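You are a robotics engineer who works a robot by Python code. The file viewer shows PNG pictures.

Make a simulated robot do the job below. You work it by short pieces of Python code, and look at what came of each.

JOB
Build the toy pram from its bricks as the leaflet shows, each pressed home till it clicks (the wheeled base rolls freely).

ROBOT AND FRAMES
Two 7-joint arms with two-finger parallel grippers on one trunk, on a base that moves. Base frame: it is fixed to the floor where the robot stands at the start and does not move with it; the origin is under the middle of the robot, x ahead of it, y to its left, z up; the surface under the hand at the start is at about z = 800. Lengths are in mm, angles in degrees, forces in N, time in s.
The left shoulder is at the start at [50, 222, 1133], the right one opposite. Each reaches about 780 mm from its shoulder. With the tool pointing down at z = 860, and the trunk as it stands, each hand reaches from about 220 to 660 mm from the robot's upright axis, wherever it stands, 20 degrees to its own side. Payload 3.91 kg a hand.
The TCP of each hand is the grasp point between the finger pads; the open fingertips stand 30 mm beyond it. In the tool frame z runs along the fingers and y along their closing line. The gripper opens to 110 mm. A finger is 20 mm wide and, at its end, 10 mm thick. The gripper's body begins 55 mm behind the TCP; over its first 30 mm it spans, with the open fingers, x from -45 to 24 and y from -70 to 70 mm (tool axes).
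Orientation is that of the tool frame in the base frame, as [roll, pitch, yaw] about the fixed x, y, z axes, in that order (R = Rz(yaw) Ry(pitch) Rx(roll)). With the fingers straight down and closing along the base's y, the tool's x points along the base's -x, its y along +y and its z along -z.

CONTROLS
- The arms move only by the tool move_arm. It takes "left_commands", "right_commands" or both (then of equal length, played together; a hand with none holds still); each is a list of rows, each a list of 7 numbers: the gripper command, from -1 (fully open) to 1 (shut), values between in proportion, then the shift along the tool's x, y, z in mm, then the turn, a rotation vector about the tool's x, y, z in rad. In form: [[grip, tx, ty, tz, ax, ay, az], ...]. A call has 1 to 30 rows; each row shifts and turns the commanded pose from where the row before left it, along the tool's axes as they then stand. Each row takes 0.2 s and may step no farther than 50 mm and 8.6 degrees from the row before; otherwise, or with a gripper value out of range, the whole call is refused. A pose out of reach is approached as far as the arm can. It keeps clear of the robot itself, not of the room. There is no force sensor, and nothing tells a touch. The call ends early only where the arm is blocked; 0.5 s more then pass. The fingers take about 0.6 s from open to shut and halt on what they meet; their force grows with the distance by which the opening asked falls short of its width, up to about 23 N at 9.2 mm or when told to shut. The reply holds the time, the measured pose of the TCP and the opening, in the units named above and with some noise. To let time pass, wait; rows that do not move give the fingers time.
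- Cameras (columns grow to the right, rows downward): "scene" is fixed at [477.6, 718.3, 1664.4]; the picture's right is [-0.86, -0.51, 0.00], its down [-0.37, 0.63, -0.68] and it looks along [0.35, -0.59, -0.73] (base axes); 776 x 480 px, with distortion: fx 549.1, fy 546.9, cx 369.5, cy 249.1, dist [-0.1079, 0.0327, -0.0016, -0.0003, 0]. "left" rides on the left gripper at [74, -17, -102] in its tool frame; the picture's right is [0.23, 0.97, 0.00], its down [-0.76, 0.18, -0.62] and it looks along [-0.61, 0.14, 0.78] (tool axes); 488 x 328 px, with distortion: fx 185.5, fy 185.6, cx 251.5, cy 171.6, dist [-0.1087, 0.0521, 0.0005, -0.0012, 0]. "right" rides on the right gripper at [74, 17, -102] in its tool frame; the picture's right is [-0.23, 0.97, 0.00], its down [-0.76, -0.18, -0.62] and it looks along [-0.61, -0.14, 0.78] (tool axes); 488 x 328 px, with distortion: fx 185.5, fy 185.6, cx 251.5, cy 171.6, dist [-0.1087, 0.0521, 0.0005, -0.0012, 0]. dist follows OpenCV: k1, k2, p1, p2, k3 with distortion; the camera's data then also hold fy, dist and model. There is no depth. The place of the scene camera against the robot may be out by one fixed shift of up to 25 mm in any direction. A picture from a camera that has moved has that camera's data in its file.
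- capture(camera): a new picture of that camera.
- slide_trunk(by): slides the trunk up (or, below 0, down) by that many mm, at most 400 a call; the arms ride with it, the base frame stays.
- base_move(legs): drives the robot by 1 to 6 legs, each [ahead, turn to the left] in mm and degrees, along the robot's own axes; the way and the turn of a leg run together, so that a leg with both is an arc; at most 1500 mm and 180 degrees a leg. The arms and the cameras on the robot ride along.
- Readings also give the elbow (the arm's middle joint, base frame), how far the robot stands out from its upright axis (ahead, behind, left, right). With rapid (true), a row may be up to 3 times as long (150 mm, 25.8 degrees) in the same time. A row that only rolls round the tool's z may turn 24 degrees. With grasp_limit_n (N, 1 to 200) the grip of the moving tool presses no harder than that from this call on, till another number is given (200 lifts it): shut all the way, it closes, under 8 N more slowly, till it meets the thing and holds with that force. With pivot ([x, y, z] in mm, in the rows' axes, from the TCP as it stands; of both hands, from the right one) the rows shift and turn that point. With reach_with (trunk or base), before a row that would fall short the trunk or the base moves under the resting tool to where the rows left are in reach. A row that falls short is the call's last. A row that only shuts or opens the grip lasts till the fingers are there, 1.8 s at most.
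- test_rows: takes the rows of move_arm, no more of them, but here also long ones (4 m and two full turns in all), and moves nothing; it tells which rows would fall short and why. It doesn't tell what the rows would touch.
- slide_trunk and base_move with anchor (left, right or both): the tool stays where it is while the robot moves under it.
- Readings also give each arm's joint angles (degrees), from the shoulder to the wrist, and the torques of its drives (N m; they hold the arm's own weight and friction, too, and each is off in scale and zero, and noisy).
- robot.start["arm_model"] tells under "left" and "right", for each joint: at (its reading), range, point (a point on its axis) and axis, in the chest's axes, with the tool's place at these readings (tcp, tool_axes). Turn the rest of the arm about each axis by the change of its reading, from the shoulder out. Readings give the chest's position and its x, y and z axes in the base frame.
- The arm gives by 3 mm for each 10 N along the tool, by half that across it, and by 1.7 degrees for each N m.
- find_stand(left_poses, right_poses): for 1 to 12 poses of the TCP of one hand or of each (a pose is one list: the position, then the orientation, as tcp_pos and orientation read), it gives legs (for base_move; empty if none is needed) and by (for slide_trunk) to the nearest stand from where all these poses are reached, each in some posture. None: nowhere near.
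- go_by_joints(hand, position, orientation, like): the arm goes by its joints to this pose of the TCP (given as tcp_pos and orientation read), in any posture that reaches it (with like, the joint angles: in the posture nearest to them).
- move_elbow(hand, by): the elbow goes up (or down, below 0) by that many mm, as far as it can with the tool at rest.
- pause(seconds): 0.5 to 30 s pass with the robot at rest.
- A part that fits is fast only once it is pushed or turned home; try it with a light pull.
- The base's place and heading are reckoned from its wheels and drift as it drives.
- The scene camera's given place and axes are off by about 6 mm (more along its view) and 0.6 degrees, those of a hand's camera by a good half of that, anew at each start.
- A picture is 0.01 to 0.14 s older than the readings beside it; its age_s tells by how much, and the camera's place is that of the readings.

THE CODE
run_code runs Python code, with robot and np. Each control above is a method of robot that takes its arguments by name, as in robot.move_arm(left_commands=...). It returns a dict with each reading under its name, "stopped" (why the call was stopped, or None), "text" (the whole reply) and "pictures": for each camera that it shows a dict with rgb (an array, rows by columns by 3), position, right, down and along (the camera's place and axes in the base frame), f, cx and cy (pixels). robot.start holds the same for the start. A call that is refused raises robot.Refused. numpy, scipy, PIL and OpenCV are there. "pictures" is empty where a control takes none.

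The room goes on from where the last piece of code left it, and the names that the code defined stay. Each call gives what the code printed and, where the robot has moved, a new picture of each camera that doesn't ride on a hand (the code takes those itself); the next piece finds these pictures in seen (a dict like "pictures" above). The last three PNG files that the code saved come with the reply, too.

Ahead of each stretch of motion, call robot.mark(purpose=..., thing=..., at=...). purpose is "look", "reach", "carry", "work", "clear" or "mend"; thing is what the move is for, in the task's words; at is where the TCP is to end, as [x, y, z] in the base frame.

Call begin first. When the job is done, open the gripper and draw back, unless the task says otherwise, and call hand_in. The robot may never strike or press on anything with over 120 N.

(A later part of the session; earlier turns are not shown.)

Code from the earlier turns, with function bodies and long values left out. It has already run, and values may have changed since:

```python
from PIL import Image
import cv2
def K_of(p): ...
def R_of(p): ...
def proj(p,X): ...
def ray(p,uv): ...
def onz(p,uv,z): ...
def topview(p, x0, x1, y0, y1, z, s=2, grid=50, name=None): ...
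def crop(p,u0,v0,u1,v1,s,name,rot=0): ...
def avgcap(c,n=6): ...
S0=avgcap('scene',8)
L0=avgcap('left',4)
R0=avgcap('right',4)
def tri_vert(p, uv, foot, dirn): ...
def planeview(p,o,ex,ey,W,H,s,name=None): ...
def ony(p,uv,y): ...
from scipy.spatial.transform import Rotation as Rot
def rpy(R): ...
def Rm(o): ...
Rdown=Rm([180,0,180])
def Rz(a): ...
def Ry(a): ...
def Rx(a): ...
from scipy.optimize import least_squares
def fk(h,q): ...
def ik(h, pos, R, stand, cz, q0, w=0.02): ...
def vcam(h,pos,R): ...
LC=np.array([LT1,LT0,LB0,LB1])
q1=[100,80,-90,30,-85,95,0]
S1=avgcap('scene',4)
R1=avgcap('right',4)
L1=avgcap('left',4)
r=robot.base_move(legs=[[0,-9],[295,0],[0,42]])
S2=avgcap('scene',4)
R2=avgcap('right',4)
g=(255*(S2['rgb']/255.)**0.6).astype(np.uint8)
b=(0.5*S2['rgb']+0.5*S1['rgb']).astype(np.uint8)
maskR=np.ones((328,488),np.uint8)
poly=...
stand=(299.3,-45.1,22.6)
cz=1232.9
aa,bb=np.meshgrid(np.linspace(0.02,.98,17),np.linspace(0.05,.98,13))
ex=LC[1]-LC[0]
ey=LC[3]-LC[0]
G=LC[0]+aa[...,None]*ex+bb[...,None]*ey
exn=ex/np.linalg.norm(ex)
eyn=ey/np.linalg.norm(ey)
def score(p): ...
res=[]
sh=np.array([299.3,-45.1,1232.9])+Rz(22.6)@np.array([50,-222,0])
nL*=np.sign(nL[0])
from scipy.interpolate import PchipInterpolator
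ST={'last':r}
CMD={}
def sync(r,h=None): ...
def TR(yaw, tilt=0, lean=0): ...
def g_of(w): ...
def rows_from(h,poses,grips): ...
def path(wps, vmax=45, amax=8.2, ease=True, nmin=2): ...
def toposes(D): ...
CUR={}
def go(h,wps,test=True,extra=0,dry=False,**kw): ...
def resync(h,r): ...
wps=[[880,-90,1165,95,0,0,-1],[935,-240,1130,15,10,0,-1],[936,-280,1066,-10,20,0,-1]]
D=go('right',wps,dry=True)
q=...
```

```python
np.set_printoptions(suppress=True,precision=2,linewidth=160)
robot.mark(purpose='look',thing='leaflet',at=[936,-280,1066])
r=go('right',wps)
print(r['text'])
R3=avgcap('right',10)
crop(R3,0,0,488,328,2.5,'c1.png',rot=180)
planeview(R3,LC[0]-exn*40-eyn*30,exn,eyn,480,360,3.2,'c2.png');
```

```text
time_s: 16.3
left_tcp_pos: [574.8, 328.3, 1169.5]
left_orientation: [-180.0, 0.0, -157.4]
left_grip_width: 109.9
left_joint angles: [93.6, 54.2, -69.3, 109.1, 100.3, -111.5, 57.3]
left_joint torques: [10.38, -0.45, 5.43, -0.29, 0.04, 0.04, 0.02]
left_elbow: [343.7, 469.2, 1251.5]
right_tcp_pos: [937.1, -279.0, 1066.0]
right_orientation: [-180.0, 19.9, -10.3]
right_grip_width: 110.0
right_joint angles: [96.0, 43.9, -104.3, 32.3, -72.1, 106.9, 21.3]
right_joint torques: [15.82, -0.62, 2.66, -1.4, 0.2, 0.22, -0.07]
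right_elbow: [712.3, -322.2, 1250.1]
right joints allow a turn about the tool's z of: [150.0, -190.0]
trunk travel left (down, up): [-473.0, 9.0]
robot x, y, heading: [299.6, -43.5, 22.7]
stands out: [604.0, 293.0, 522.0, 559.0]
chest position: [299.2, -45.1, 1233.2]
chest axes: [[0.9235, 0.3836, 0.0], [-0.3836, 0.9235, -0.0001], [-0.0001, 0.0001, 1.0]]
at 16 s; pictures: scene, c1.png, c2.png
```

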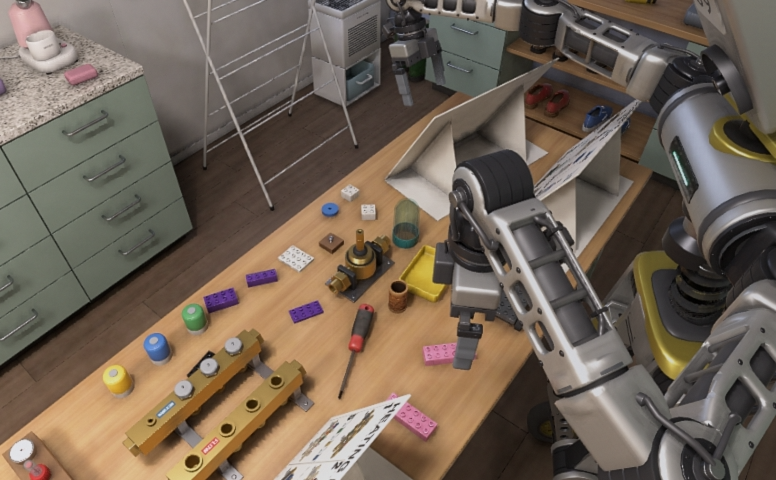

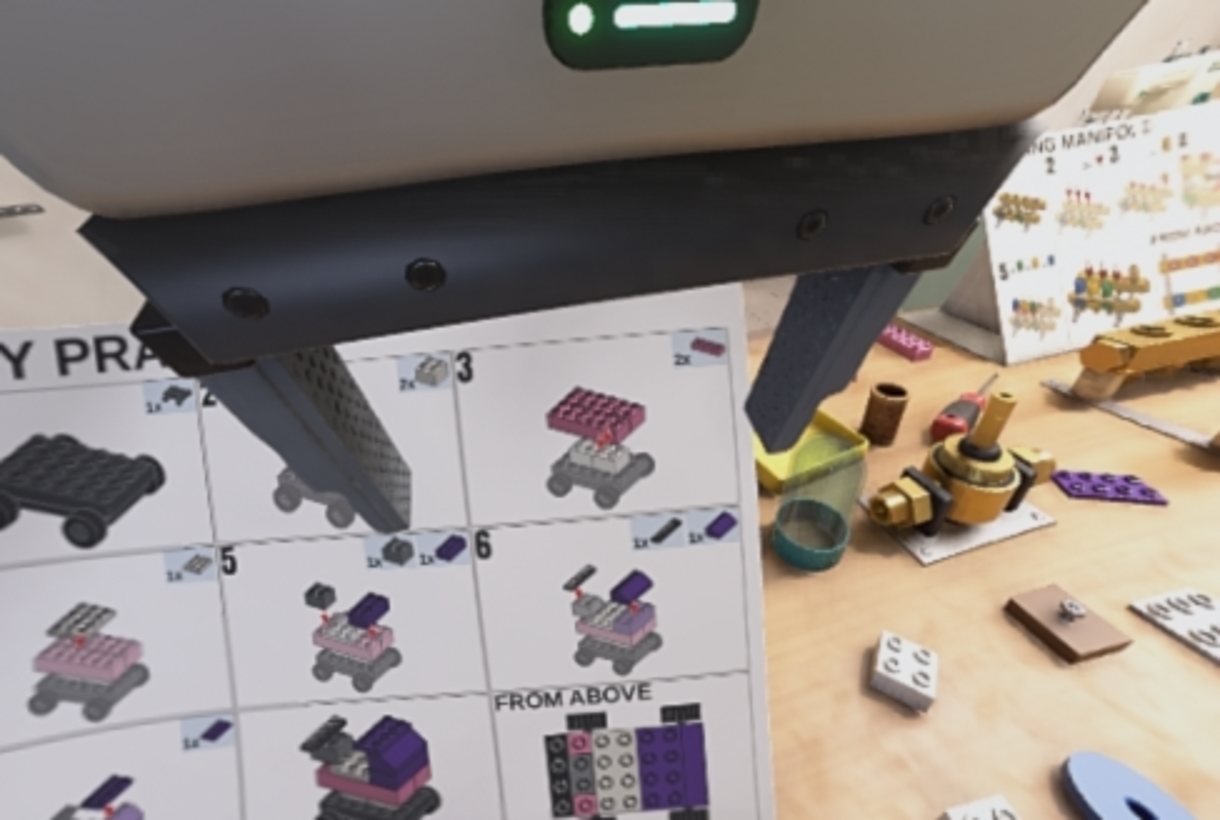

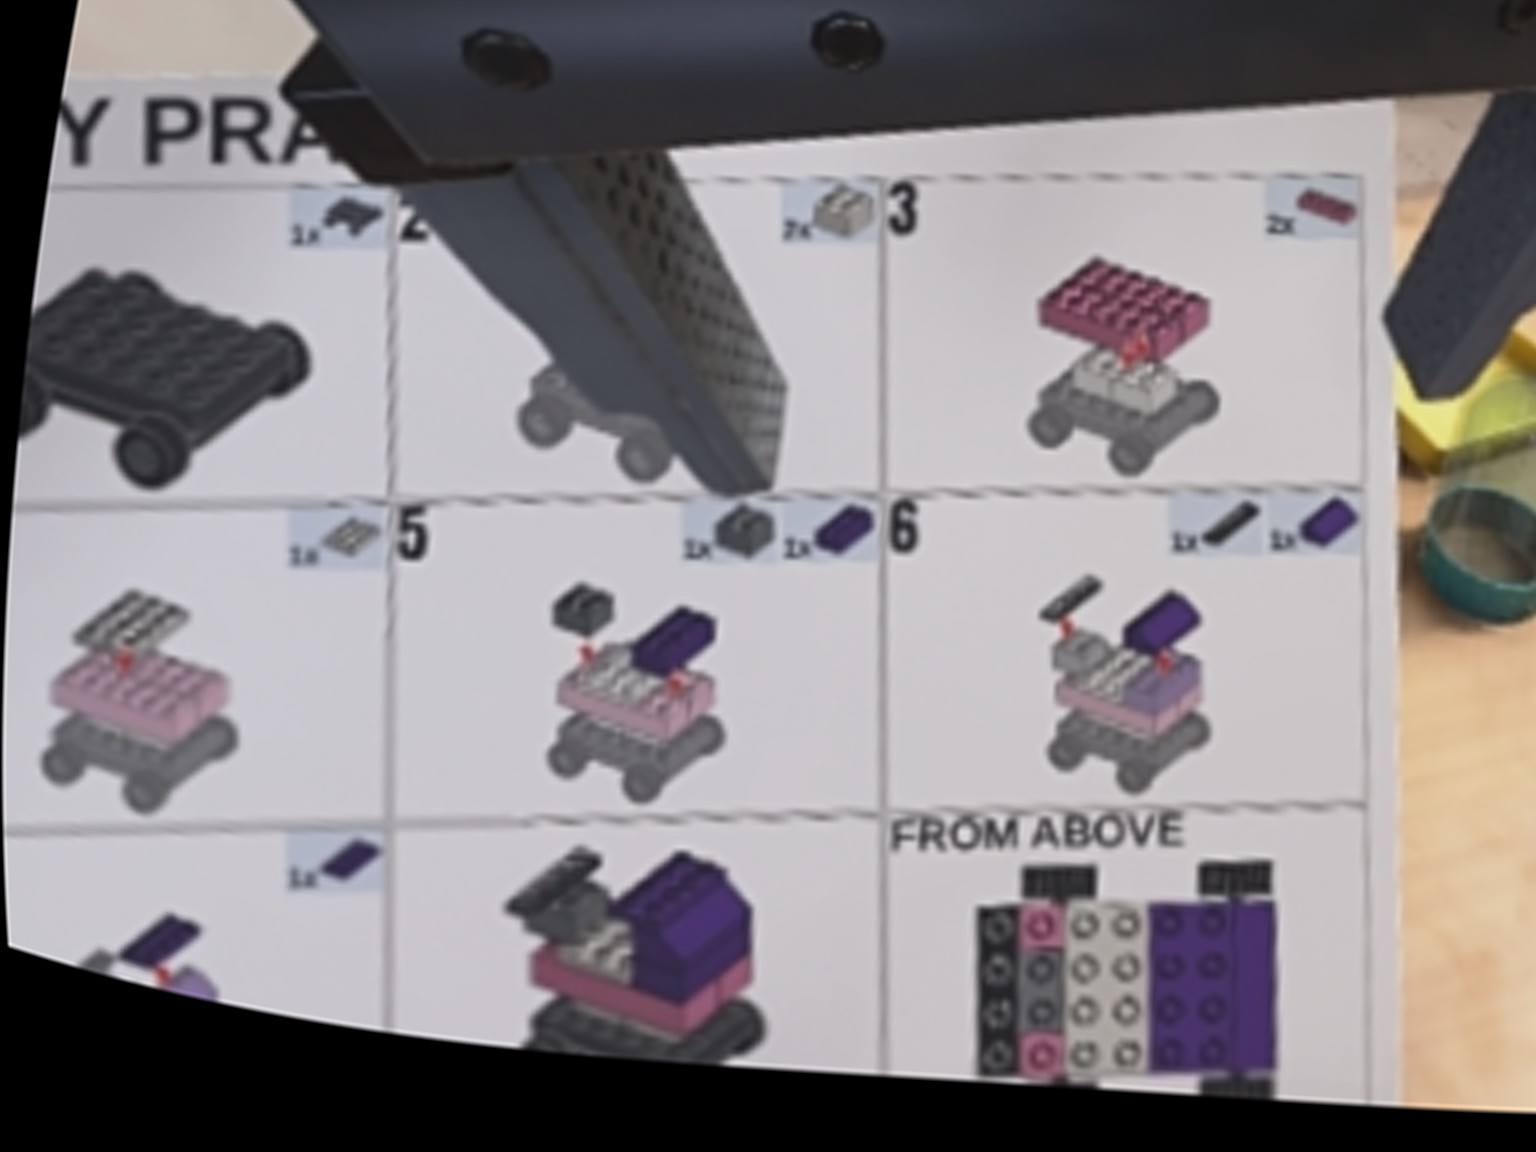

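```python
R3=avgcap('right',24)
def panel(p,a0,b0,a1,b1,s=10,sharp=1.2):
    im=planeview(p,LC[0]+exn*(a0-40)+eyn*(b0-30),exn,eyn,a1-a0,b1-b0,s).astype(float)
    bl=cv2.GaussianBlur(im,(0,0),s*1.3);im=im+sharp*(im-bl)
    return np.clip(255*(np.clip(im,0,255)/215)**0.75,0,255).astype(np.uint8)
Image.fromarray(np.hstack([panel(R3,312,72,392,155),panel(R3,4,175,84,258)])).save('c1.png')
Image.fromarray(np.hstack([panel(R3,160,172,240,255),panel(R3,312,172,392,255)])).save('c2.png')
Image.fromarray(np.hstack([panel(R3,150,258,245,345,8),panel(R3,298,258,405,345,8)])).save('c3.png')
```

```text
at 16 s; pictures: c1.png, c2.png, c3.png
```

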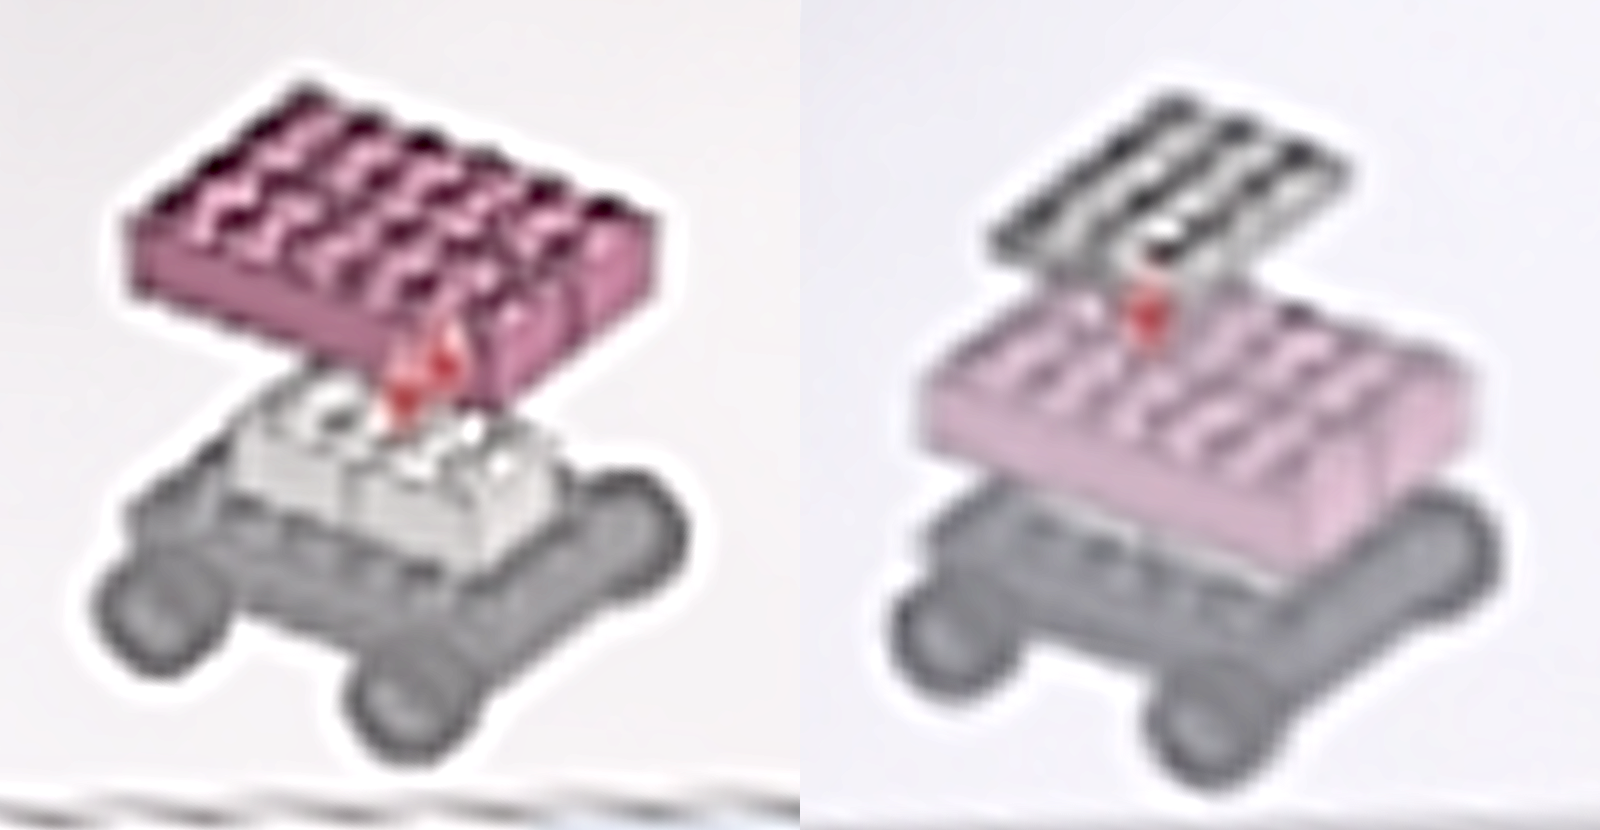

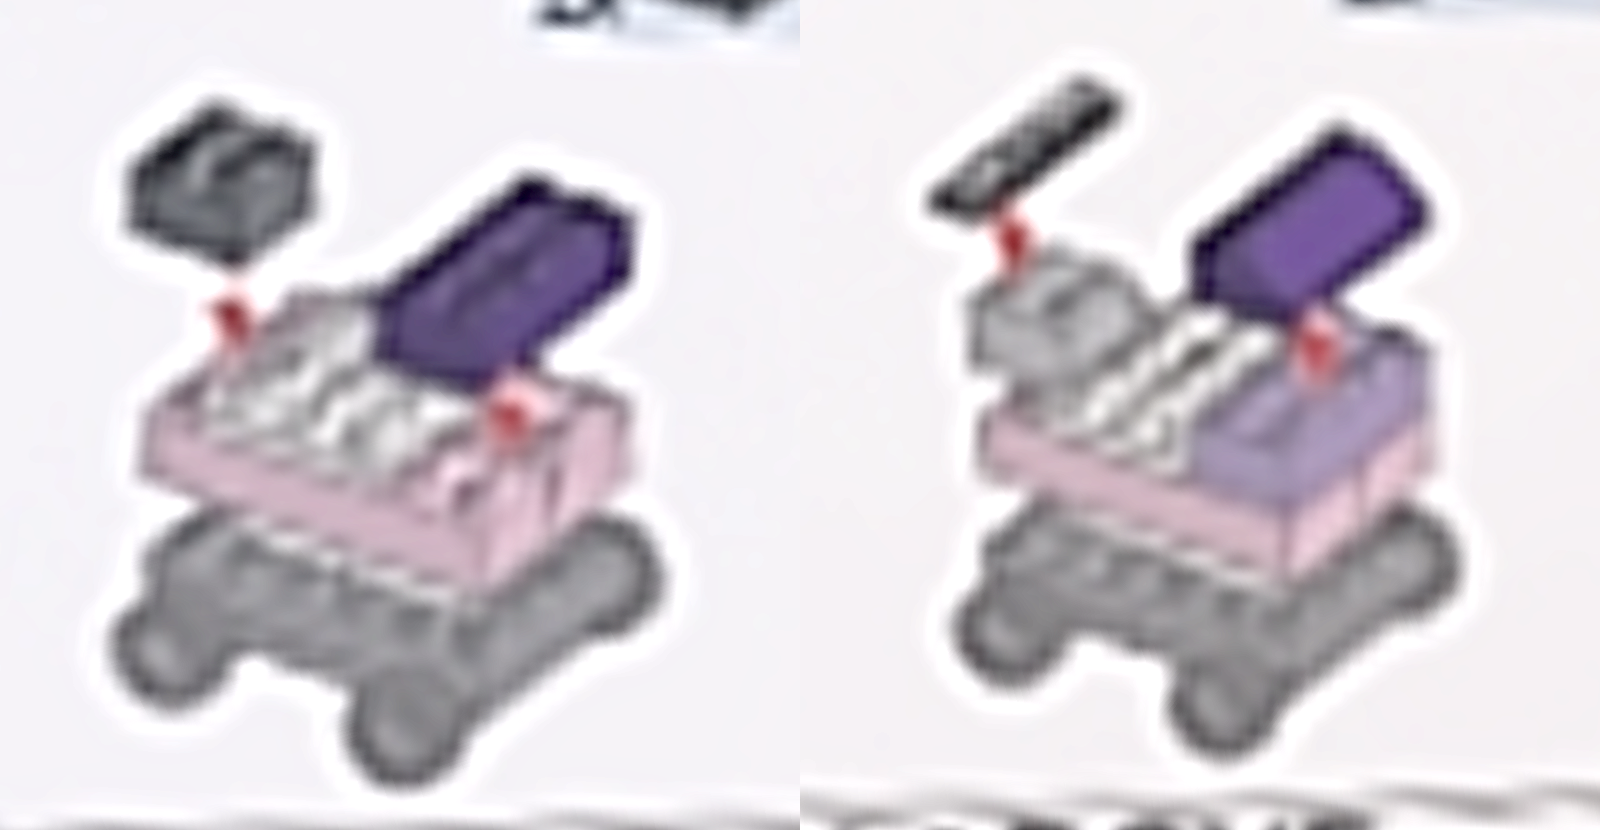

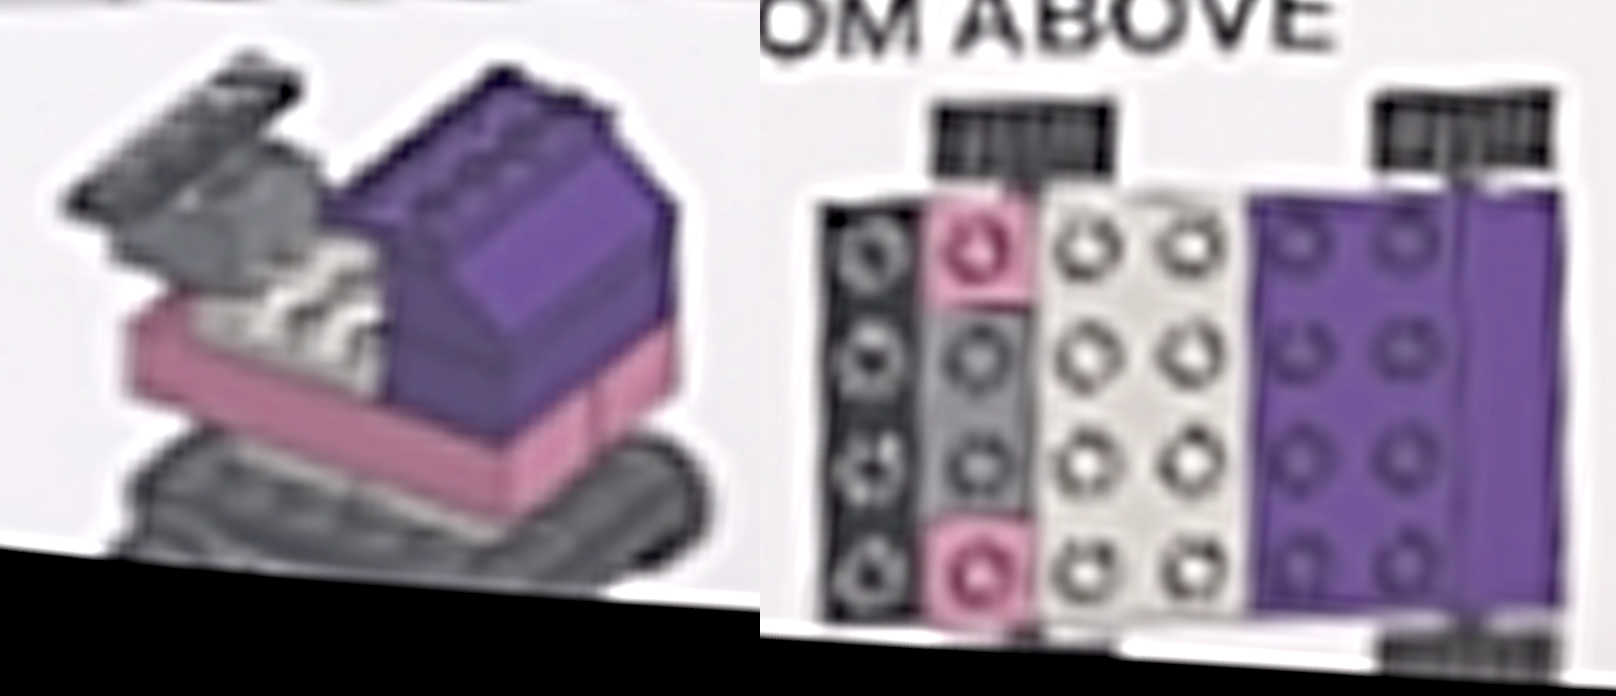

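```python
ims=[topview(p,480,800,-200,420,800,s=1.25,grid=50) for p in [S0,R0,R1,L0,L1,R2]]
Image.fromarray(np.vstack([np.hstack(ims[0:2]),np.hstack(ims[2:4]),np.hstack(ims[4:6])])).save('c1.png')
```

```text
at 16 s; pictures: c1.png
```

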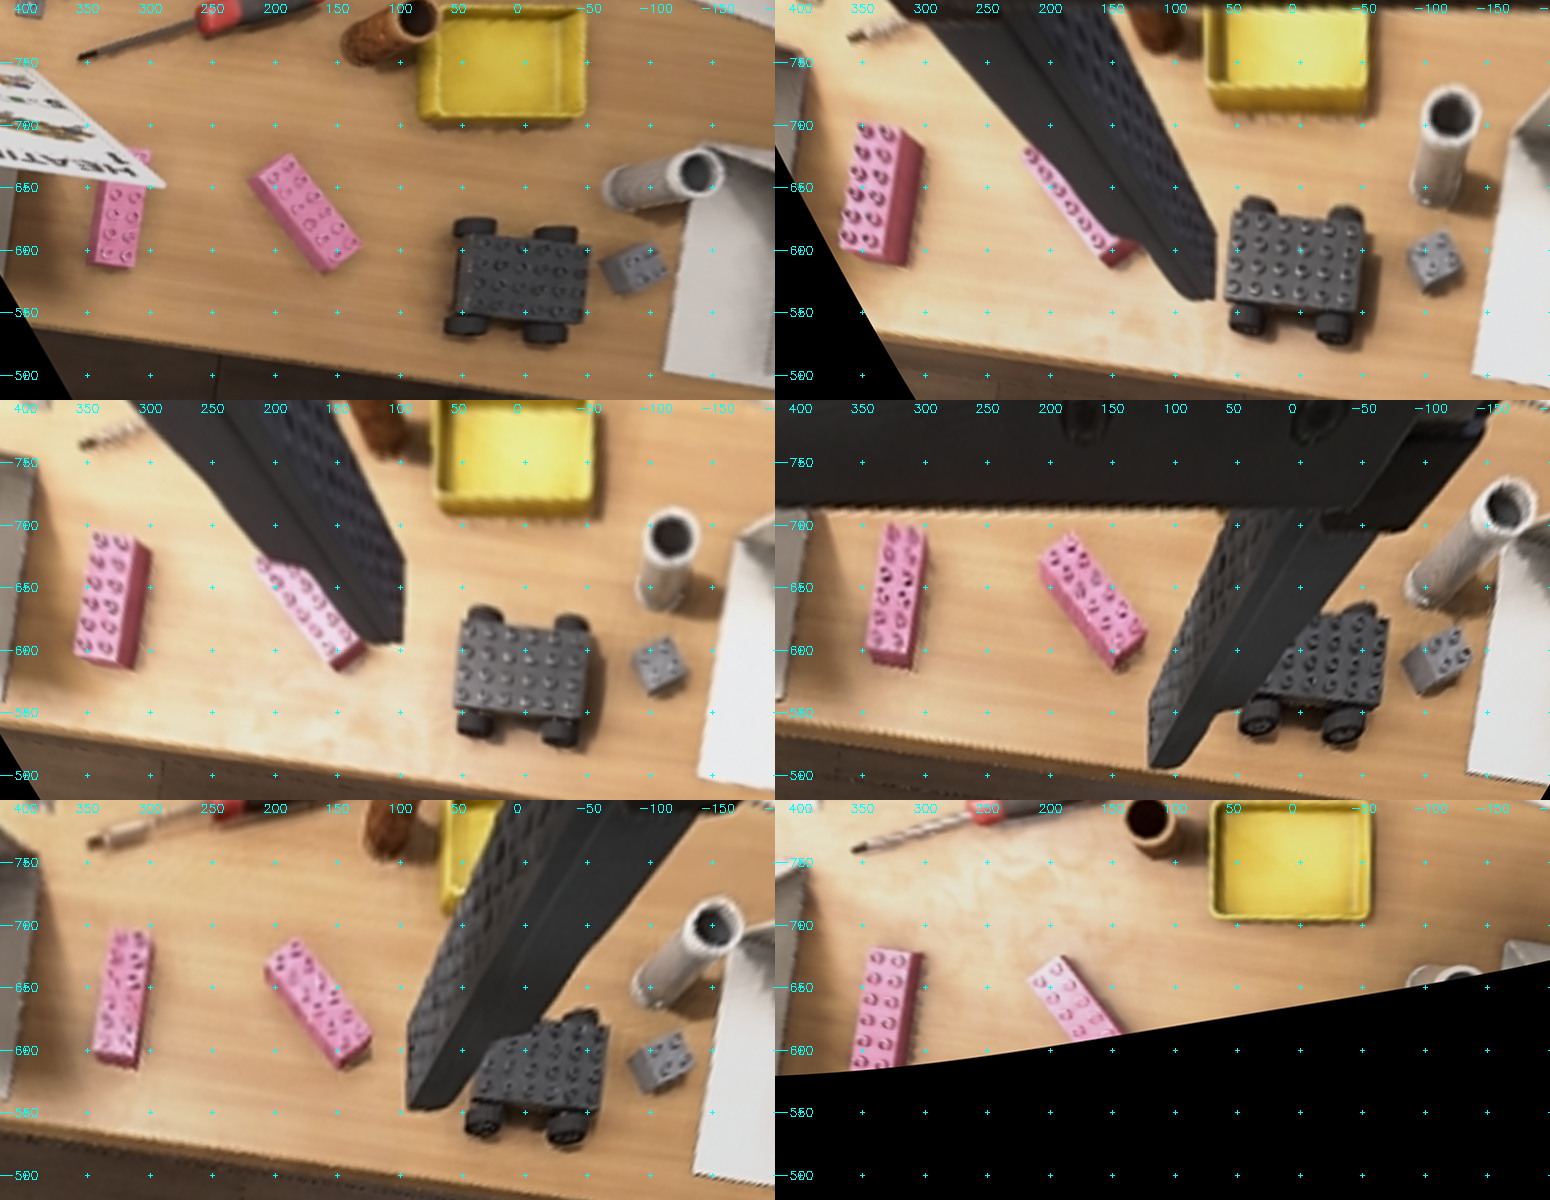

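```python
Wp=np.array([[499,-137,801],[688,-166,801],[762,357,802],[810,-157,801],[990,-225,801]],float)
up=np.array([[562.5,277],[488.5,235.5],[340,398],[437.5,219.5],[386,179]])
def adj(p,x):
    q=dict(p);q['position']=p['position']+x[:3];Rr=R_of(p)@Rot.from_rotvec(np.radians(x[3:6])).as_matrix().T
    q['right'],q['down'],q['along']=Rr;return q
s=least_squares(lambda x:np.r_[(proj(adj(S0,x),Wp)-up).ravel(),x[:3]/15,x[3:]/0.5],np.zeros(6));print(s.x,s.fun)
SX=s.x
Sa=adj(S2,SX)
E=onz(adj(S0,SX),[[440,480],[596,260],[0,445],[457,92]],800);print(E)
Rb=Rz(22.6);ob=np.array([299.3,-45.1,0])
for z in [900,950,1000,1050]:
    print(z,((onz(Sa,[[635,253],[667,379],[633,272],[654,358]],z)-ob)@Rb).round().tolist())
topview(adj(S0,SX),480,1180,-300,560,815,s=1.8,grid=50,name='top.png');
```

```text
[ 3.55 21.18 33.92 -0.41  0.21 -0.35] [ 0.56 -1.31 -0.61  0.54 -1.09  0.47  1.09  0.15  0.25 -0.    0.24  1.41  2.26 -0.81  0.42 -0.7 ]
[[ 540.49  398.41  800.  ]
 [ 446.86 -222.46  800.  ]
 [1217.76  745.57  800.  ]
 [1009.25 -713.92  800.  ]]
900 [[28.0, -154.0, 900.0], [27.0, 140.0, 900.0], [42.0, -100.0, 900.0], [42.0, 100.0, 900.0]]
950 [[55.0, -104.0, 950.0], [55.0, 172.0, 950.0], [69.0, -53.0, 950.0], [68.0, 134.0, 950.0]]
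1000 [[83.0, -53.0, 1000.0], [83.0, 204.0, 1000.0], [96.0, -6.0, 1000.0], [95.0, 169.0, 1000.0]]
1050 [[111.0, -2.0, 1050.0], [110.0, 237.0, 1050.0], [122.0, 41.0, 1050.0], [122.0, 204.0, 1050.0]]
at 16 s; pictures: top.png
```

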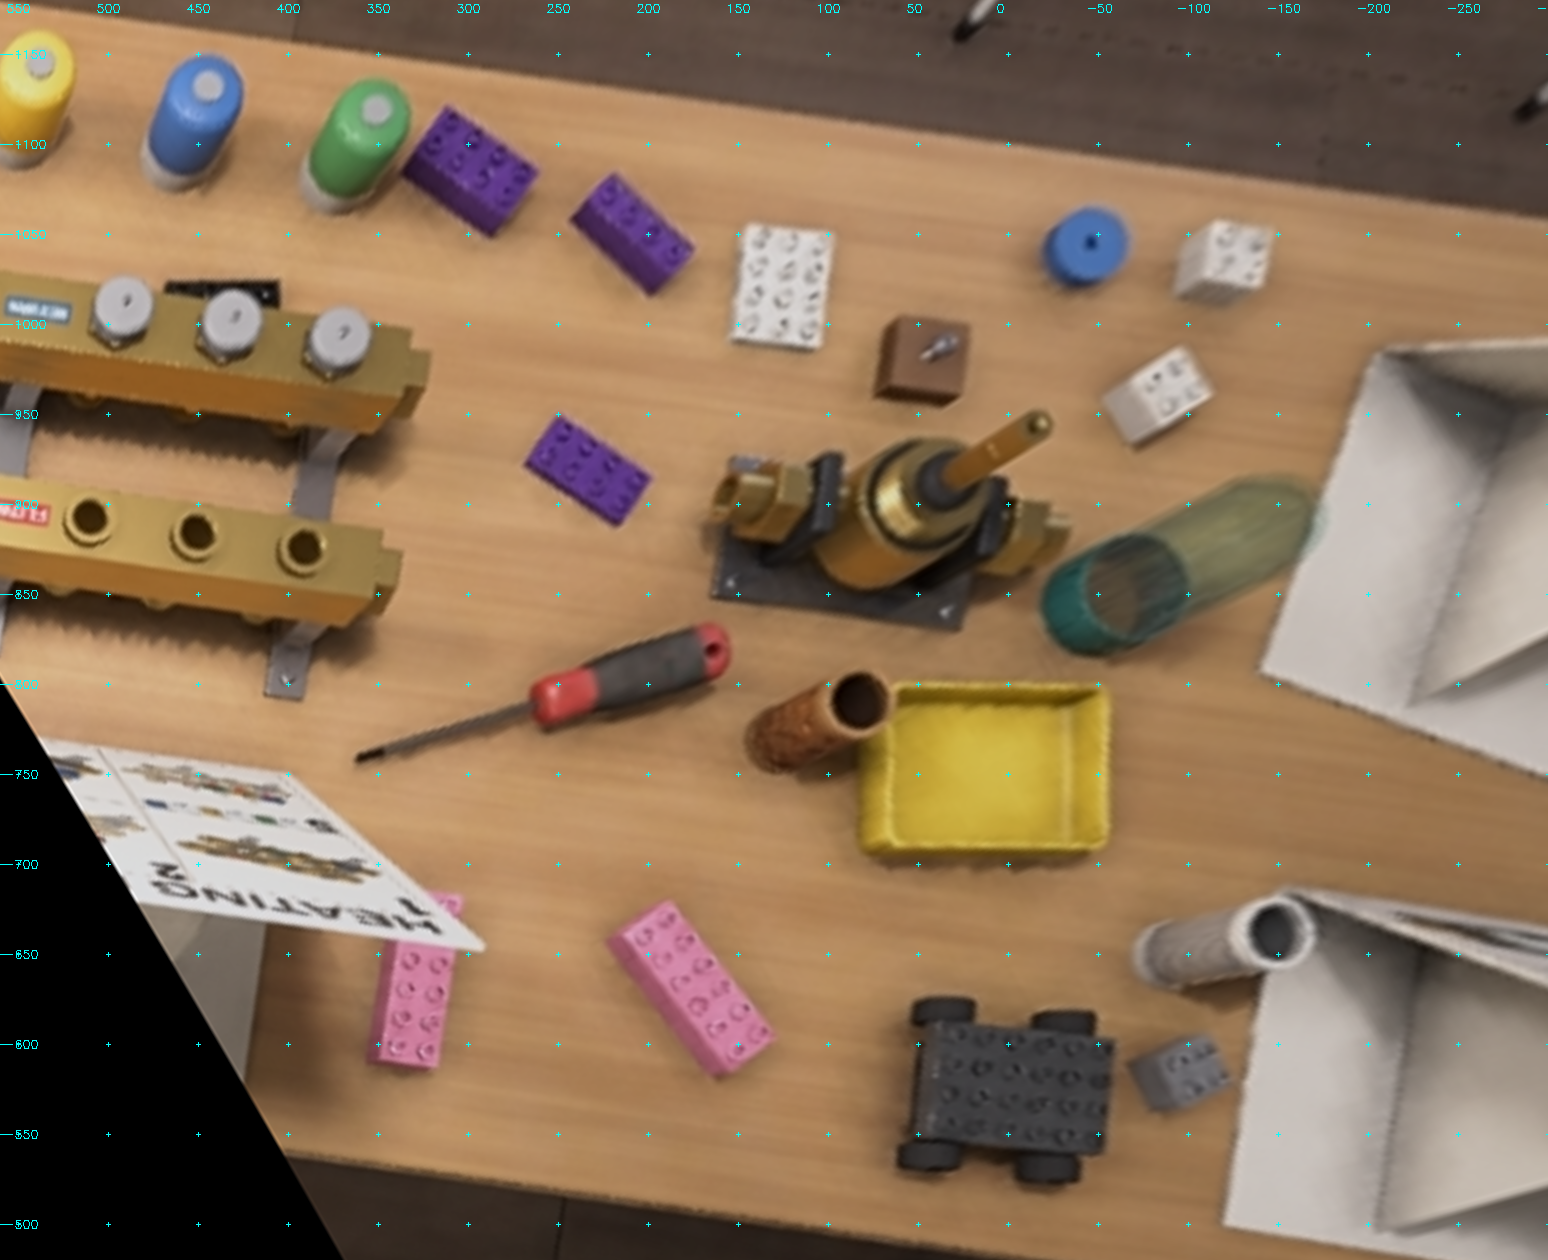

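```python
S3=avgcap('scene',8);Sa=adj(S3,SX)
g=(255*(S3['rgb']/255.)**0.55).astype(np.uint8)
crop(g,500,330,700,480,6,'c1.png')
for z in [0,80,160,240]:
    print(z,((onz(Sa,[[545,427],[527,420],[545,444],[540,403]],z)-ob)@Rb).round().tolist())
g=(255*(R3['rgb']/255.)**0.7).astype(np.uint8)
L3=avgcap('left',4)
print(r['text'])
```

```text
0 [[-12.0, -204.0, 0.0], [47.0, -222.0, 0.0], [-8.0, -143.0, 0.0], [-1.0, -291.0, 0.0]]
80 [[10.0, -163.0, 80.0], [67.0, -181.0, 80.0], [14.0, -106.0, 80.0], [21.0, -247.0, 80.0]]
160 [[33.0, -123.0, 160.0], [87.0, -140.0, 160.0], [37.0, -68.0, 160.0], [43.0, -202.0, 160.0]]
240 [[56.0, -83.0, 240.0], [107.0, -98.0, 240.0], [59.0, -31.0, 240.0], [66.0, -158.0, 240.0]]
time_s: 16.3
left_tcp_pos: [574.8, 328.3, 1169.5]
left_orientation: [-180.0, 0.0, -157.4]
left_grip_width: 109.9
left_joint angles: [93.6, 54.2, -69.3, 109.1, 100.3, -111.5, 57.3]
left_joint torques: [10.38, -0.45, 5.43, -0.29, 0.04, 0.04, 0.02]
left_elbow: [343.7, 469.2, 1251.5]
right_tcp_pos: [937.1, -279.0, 1066.0]
right_orientation: [-180.0, 19.9, -10.3]
right_grip_width: 110.0
right_joint angles: [96.0, 43.9, -104.3, 32.3, -72.1, 106.9, 21.3]
right_joint torques: [15.82, -0.62, 2.66, -1.4, 0.2, 0.22, -0.07]
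right_elbow: [712.3, -322.2, 1250.1]
right joints allow a turn about the tool's z of: [150.0, -190.0]
trunk travel left (down, up): [-473.0, 9.0]
robot x, y, heading: [299.6, -43.5, 22.7]
stands out: [604.0, 293.0, 522.0, 559.0]
chest position: [299.2, -45.1, 1233.2]
chest axes: [[0.9235, 0.3836, 0.0], [-0.3836, 0.9235, -0.0001], [-0.0001, 0.0001, 1.0]]
at 16 s; pictures: c1.png
```

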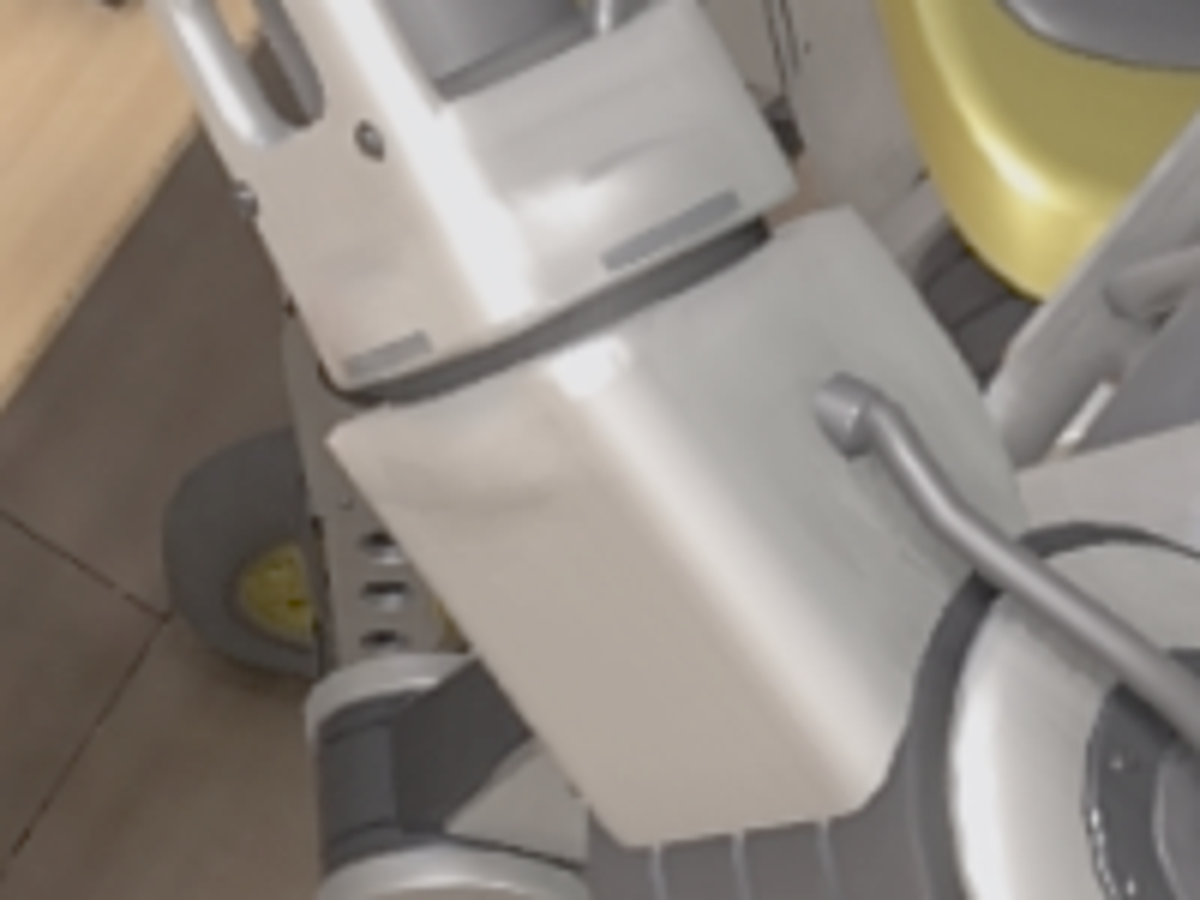

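```python
wps=[[925,-245,1130,10,10,0,-1],[830,-140,1165,42,2,0,-1],[655,-35,1165,78,0,0,-1]]
robot.mark(purpose='clear',thing='leaflet',at=[655,-35,1165])
r=go('right',wps)
print(r['text'])
R4=avgcap('right',6)
crop(R4,0,0,488,328,2.5,'c1.png',rot=180)
```

```text
time_s: 19.3
left_tcp_pos: [575.0, 328.3, 1169.7]
left_orientation: [-180.0, 0.0, -157.4]
left_grip_width: 109.9
left_joint angles: [93.8, 54.1, -69.2, 109.0, 100.5, -111.7, 57.3]
left_joint torques: [9.89, -0.43, 5.43, -0.28, -0.04, 0.06, -0.02]
left_elbow: [345.8, 462.5, 1249.3]
right_tcp_pos: [657.3, -35.1, 1163.6]
right_orientation: [179.4, 0.0, 78.3]
right_grip_width: 110.0
right_joint angles: [116.4, 41.7, -93.1, 121.0, -66.1, 92.6, 23.5]
right_joint torques: [10.52, -0.83, 4.97, -2.59, 0.29, -0.04, 0.0]
right_elbow: [695.7, -317.4, 1332.8]
right joints allow a turn about the tool's z of: [180.0, -200.0]
trunk travel left (down, up): [-473.0, 9.0]
robot x, y, heading: [299.6, -43.5, 22.7]
stands out: [446.0, 293.0, 522.0, 465.0]
chest position: [298.0, -45.7, 1230.2]
chest axes: [[0.9235, 0.3836, -0.0001], [-0.3836, 0.9235, 0.0], [0.0, 0.0001, 1.0]]
at 19 s; pictures: scene, c1.png
```

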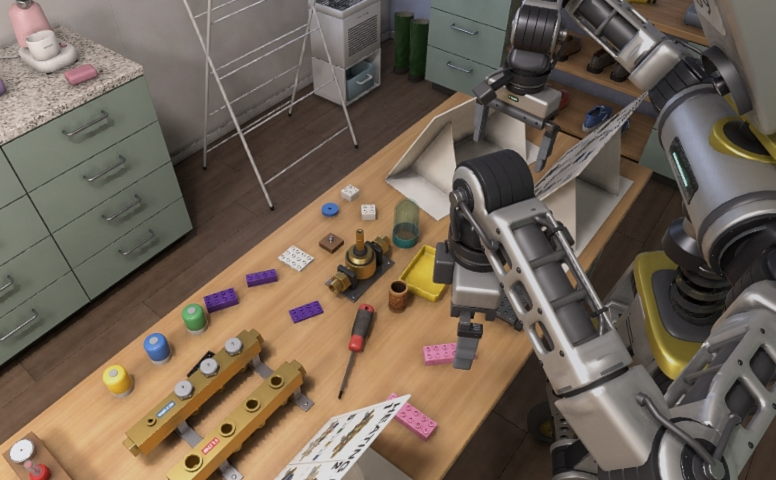

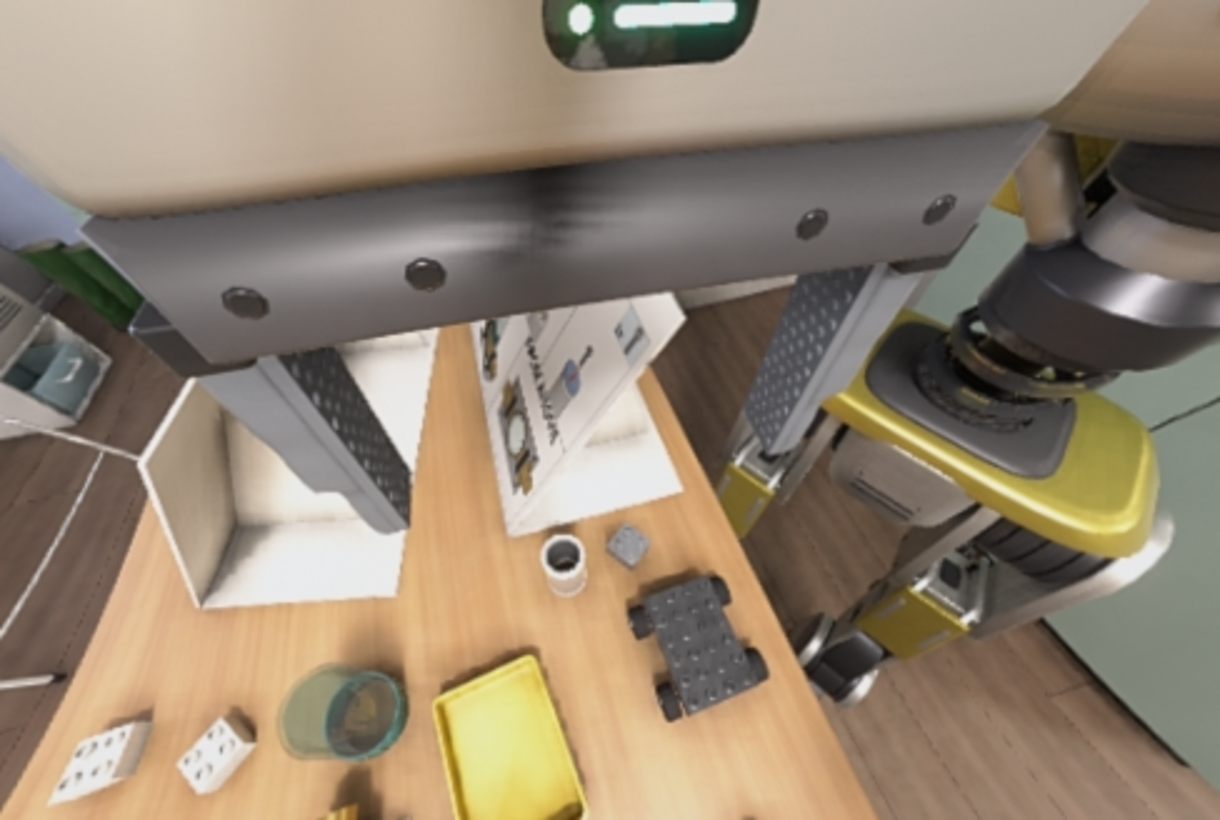

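```python
def tri(views):
    A_=np.zeros((3,3));b=np.zeros(3)
    for p,uv in views:
        d=ray(p,uv)[0];M=np.eye(3)-np.outer(d,d);A_+=M;b+=M@p['position']
    X=np.linalg.solve(A_,b)
    return X,[np.round(proj(p,X)-uv,1).tolist() for p,uv in views]
def un(u,v,s=2.5): return [488-u/s-.5,328-v/s-.5]
S4=avgcap('scene',4);Sa=adj(S4,SX)
g=(255*(R4['rgb']/255.)**0.7).astype(np.uint8)
crop(g,0,20,220,200,6,'c1.png',rot=180)
for nm,a,b in [('knee front',un(830,678),[553,458]),('hip L corner',un(1130,555),[667,379]),('hip R corner',un(825,403),[635,253])]:
    X,e=tri([(R4,a),(Sa,b)]);print(nm,X.round(),((X-ob)@Rb).round(),e)
print('cabinet foot',onz(R4,[un(1040,622),un(1215,788)],0))
print('table edge',onz(R4,[un(650,368),un(875,815)],800))
```

```text
knee front [356. 116. 511.] [114. 127. 511.] [[0.6, -1.2], [2.1, -0.2]]
hip L corner [273. 106. 918.] [ 34. 149. 918.] [[0.5, -1.6], [1.8, -0.9]]
hip R corner [ 397. -101.  954.] [ 69. -89. 954.] [[-1.3, 4.6], [-4.7, 3.3]]
cabinet foot [[-449.39  302.84    0.  ]
 [-429.68  582.68    0.  ]]
table edge [[ 446.22 -303.22  800.  ]
 [ 513.25  165.52  800.  ]]
at 19 s; pictures: c1.png
```

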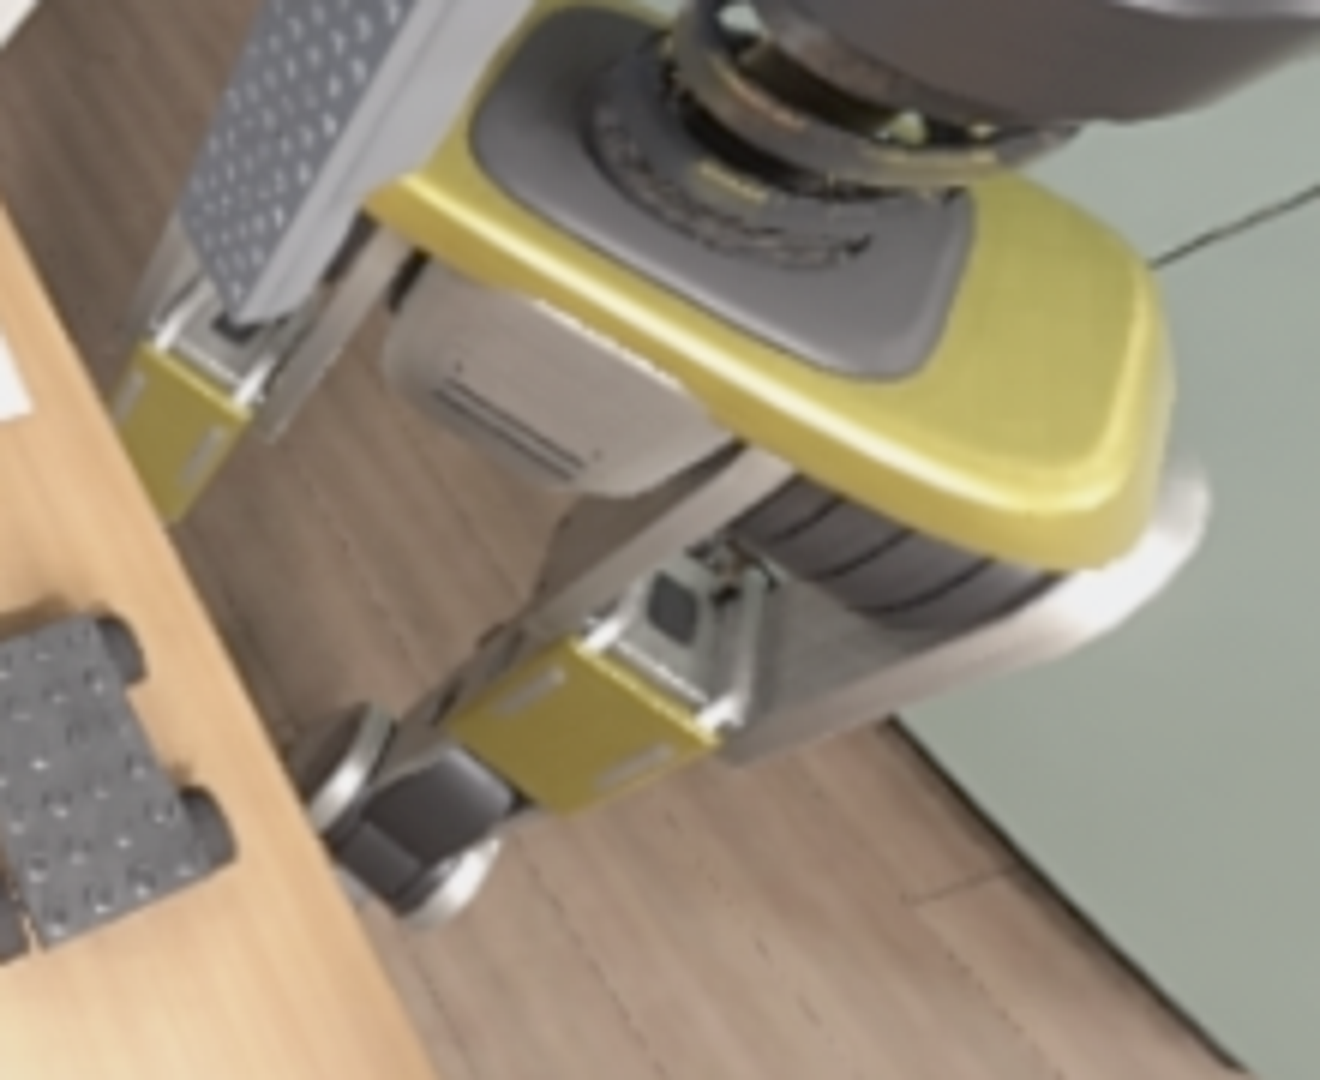

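```python
def simlegs(x,y,h,legs):
    out=[]
    for a,t in legs:
        for i in range(100):
            h+=t/200;x+=a/100*np.cos(np.radians(h));y+=a/100*np.sin(np.radians(h));h+=t/200
        out.append((round(x),round(y),round(h,1),'u',round((x-486)*.9895-y*.1444),'v',round((x-486)*.1444+y*.9895)))
    return out
legs=[[-116,-121],[-268,0],[118,40]]
print(simlegs(299.6,-43.5,22.7,legs))
robot.mark(purpose='reach',thing='white 2x2 brick',at=[1020,-118,830])
r=robot.base_move(legs=legs)
print(r['text'])
L5=avgcap('left',6);R5=avgcap('right',4);S5=avgcap('scene',3)
crop(L5,0,0,488,328,2.5,'c1.png',rot=180)
topview(L5,450,1200,-300,560,805,s=1.6,grid=50,name='top.png');
```

```text
[(224, 15, -98.3, 'u', -261, 'v', -23), (263, 280, -98.3, 'u', -261, 'v', 245), (286, 167, -58.3, 'u', -222, 'v', 136)]
time_s: 28.5
left_tcp_pos: [697.8, -66.0, 1169.1]
left_orientation: [180.0, 0.1, 120.0]
left_grip_width: 109.9
left_joint angles: [93.7, 54.2, -69.1, 108.9, 100.4, -111.7, 57.2]
left_joint torques: [10.64, -0.23, 5.58, -0.55, -0.02, -0.07, 0.0]
left_elbow: [801.4, 179.7, 1249.5]
right_tcp_pos: [346.0, -193.0, 1164.0]
right_orientation: [179.9, 0.1, -4.4]
right_grip_width: 110.0
right_joint angles: [116.1, 41.9, -92.9, 120.9, -66.0, 92.6, 23.5]
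right_joint torques: [11.16, -0.97, 4.94, -2.45, 0.18, 0.05, 0.01]
right_elbow: [69.8, -268.4, 1334.5]
trunk travel left (down, up): [-472.0, 10.0]
robot x, y, heading: [291.6, 161.6, -60.0]
stands out: [447.0, 293.0, 522.0, 465.0]
chest position: [291.1, 160.9, 1229.6]
chest axes: [[0.4992, -0.8665, 0.0], [0.8665, 0.4992, 0.0], [0.0, 0.0, 1.0]]
cut short: leg 1
at 29 s; pictures: scene, c1.png, top.png
```

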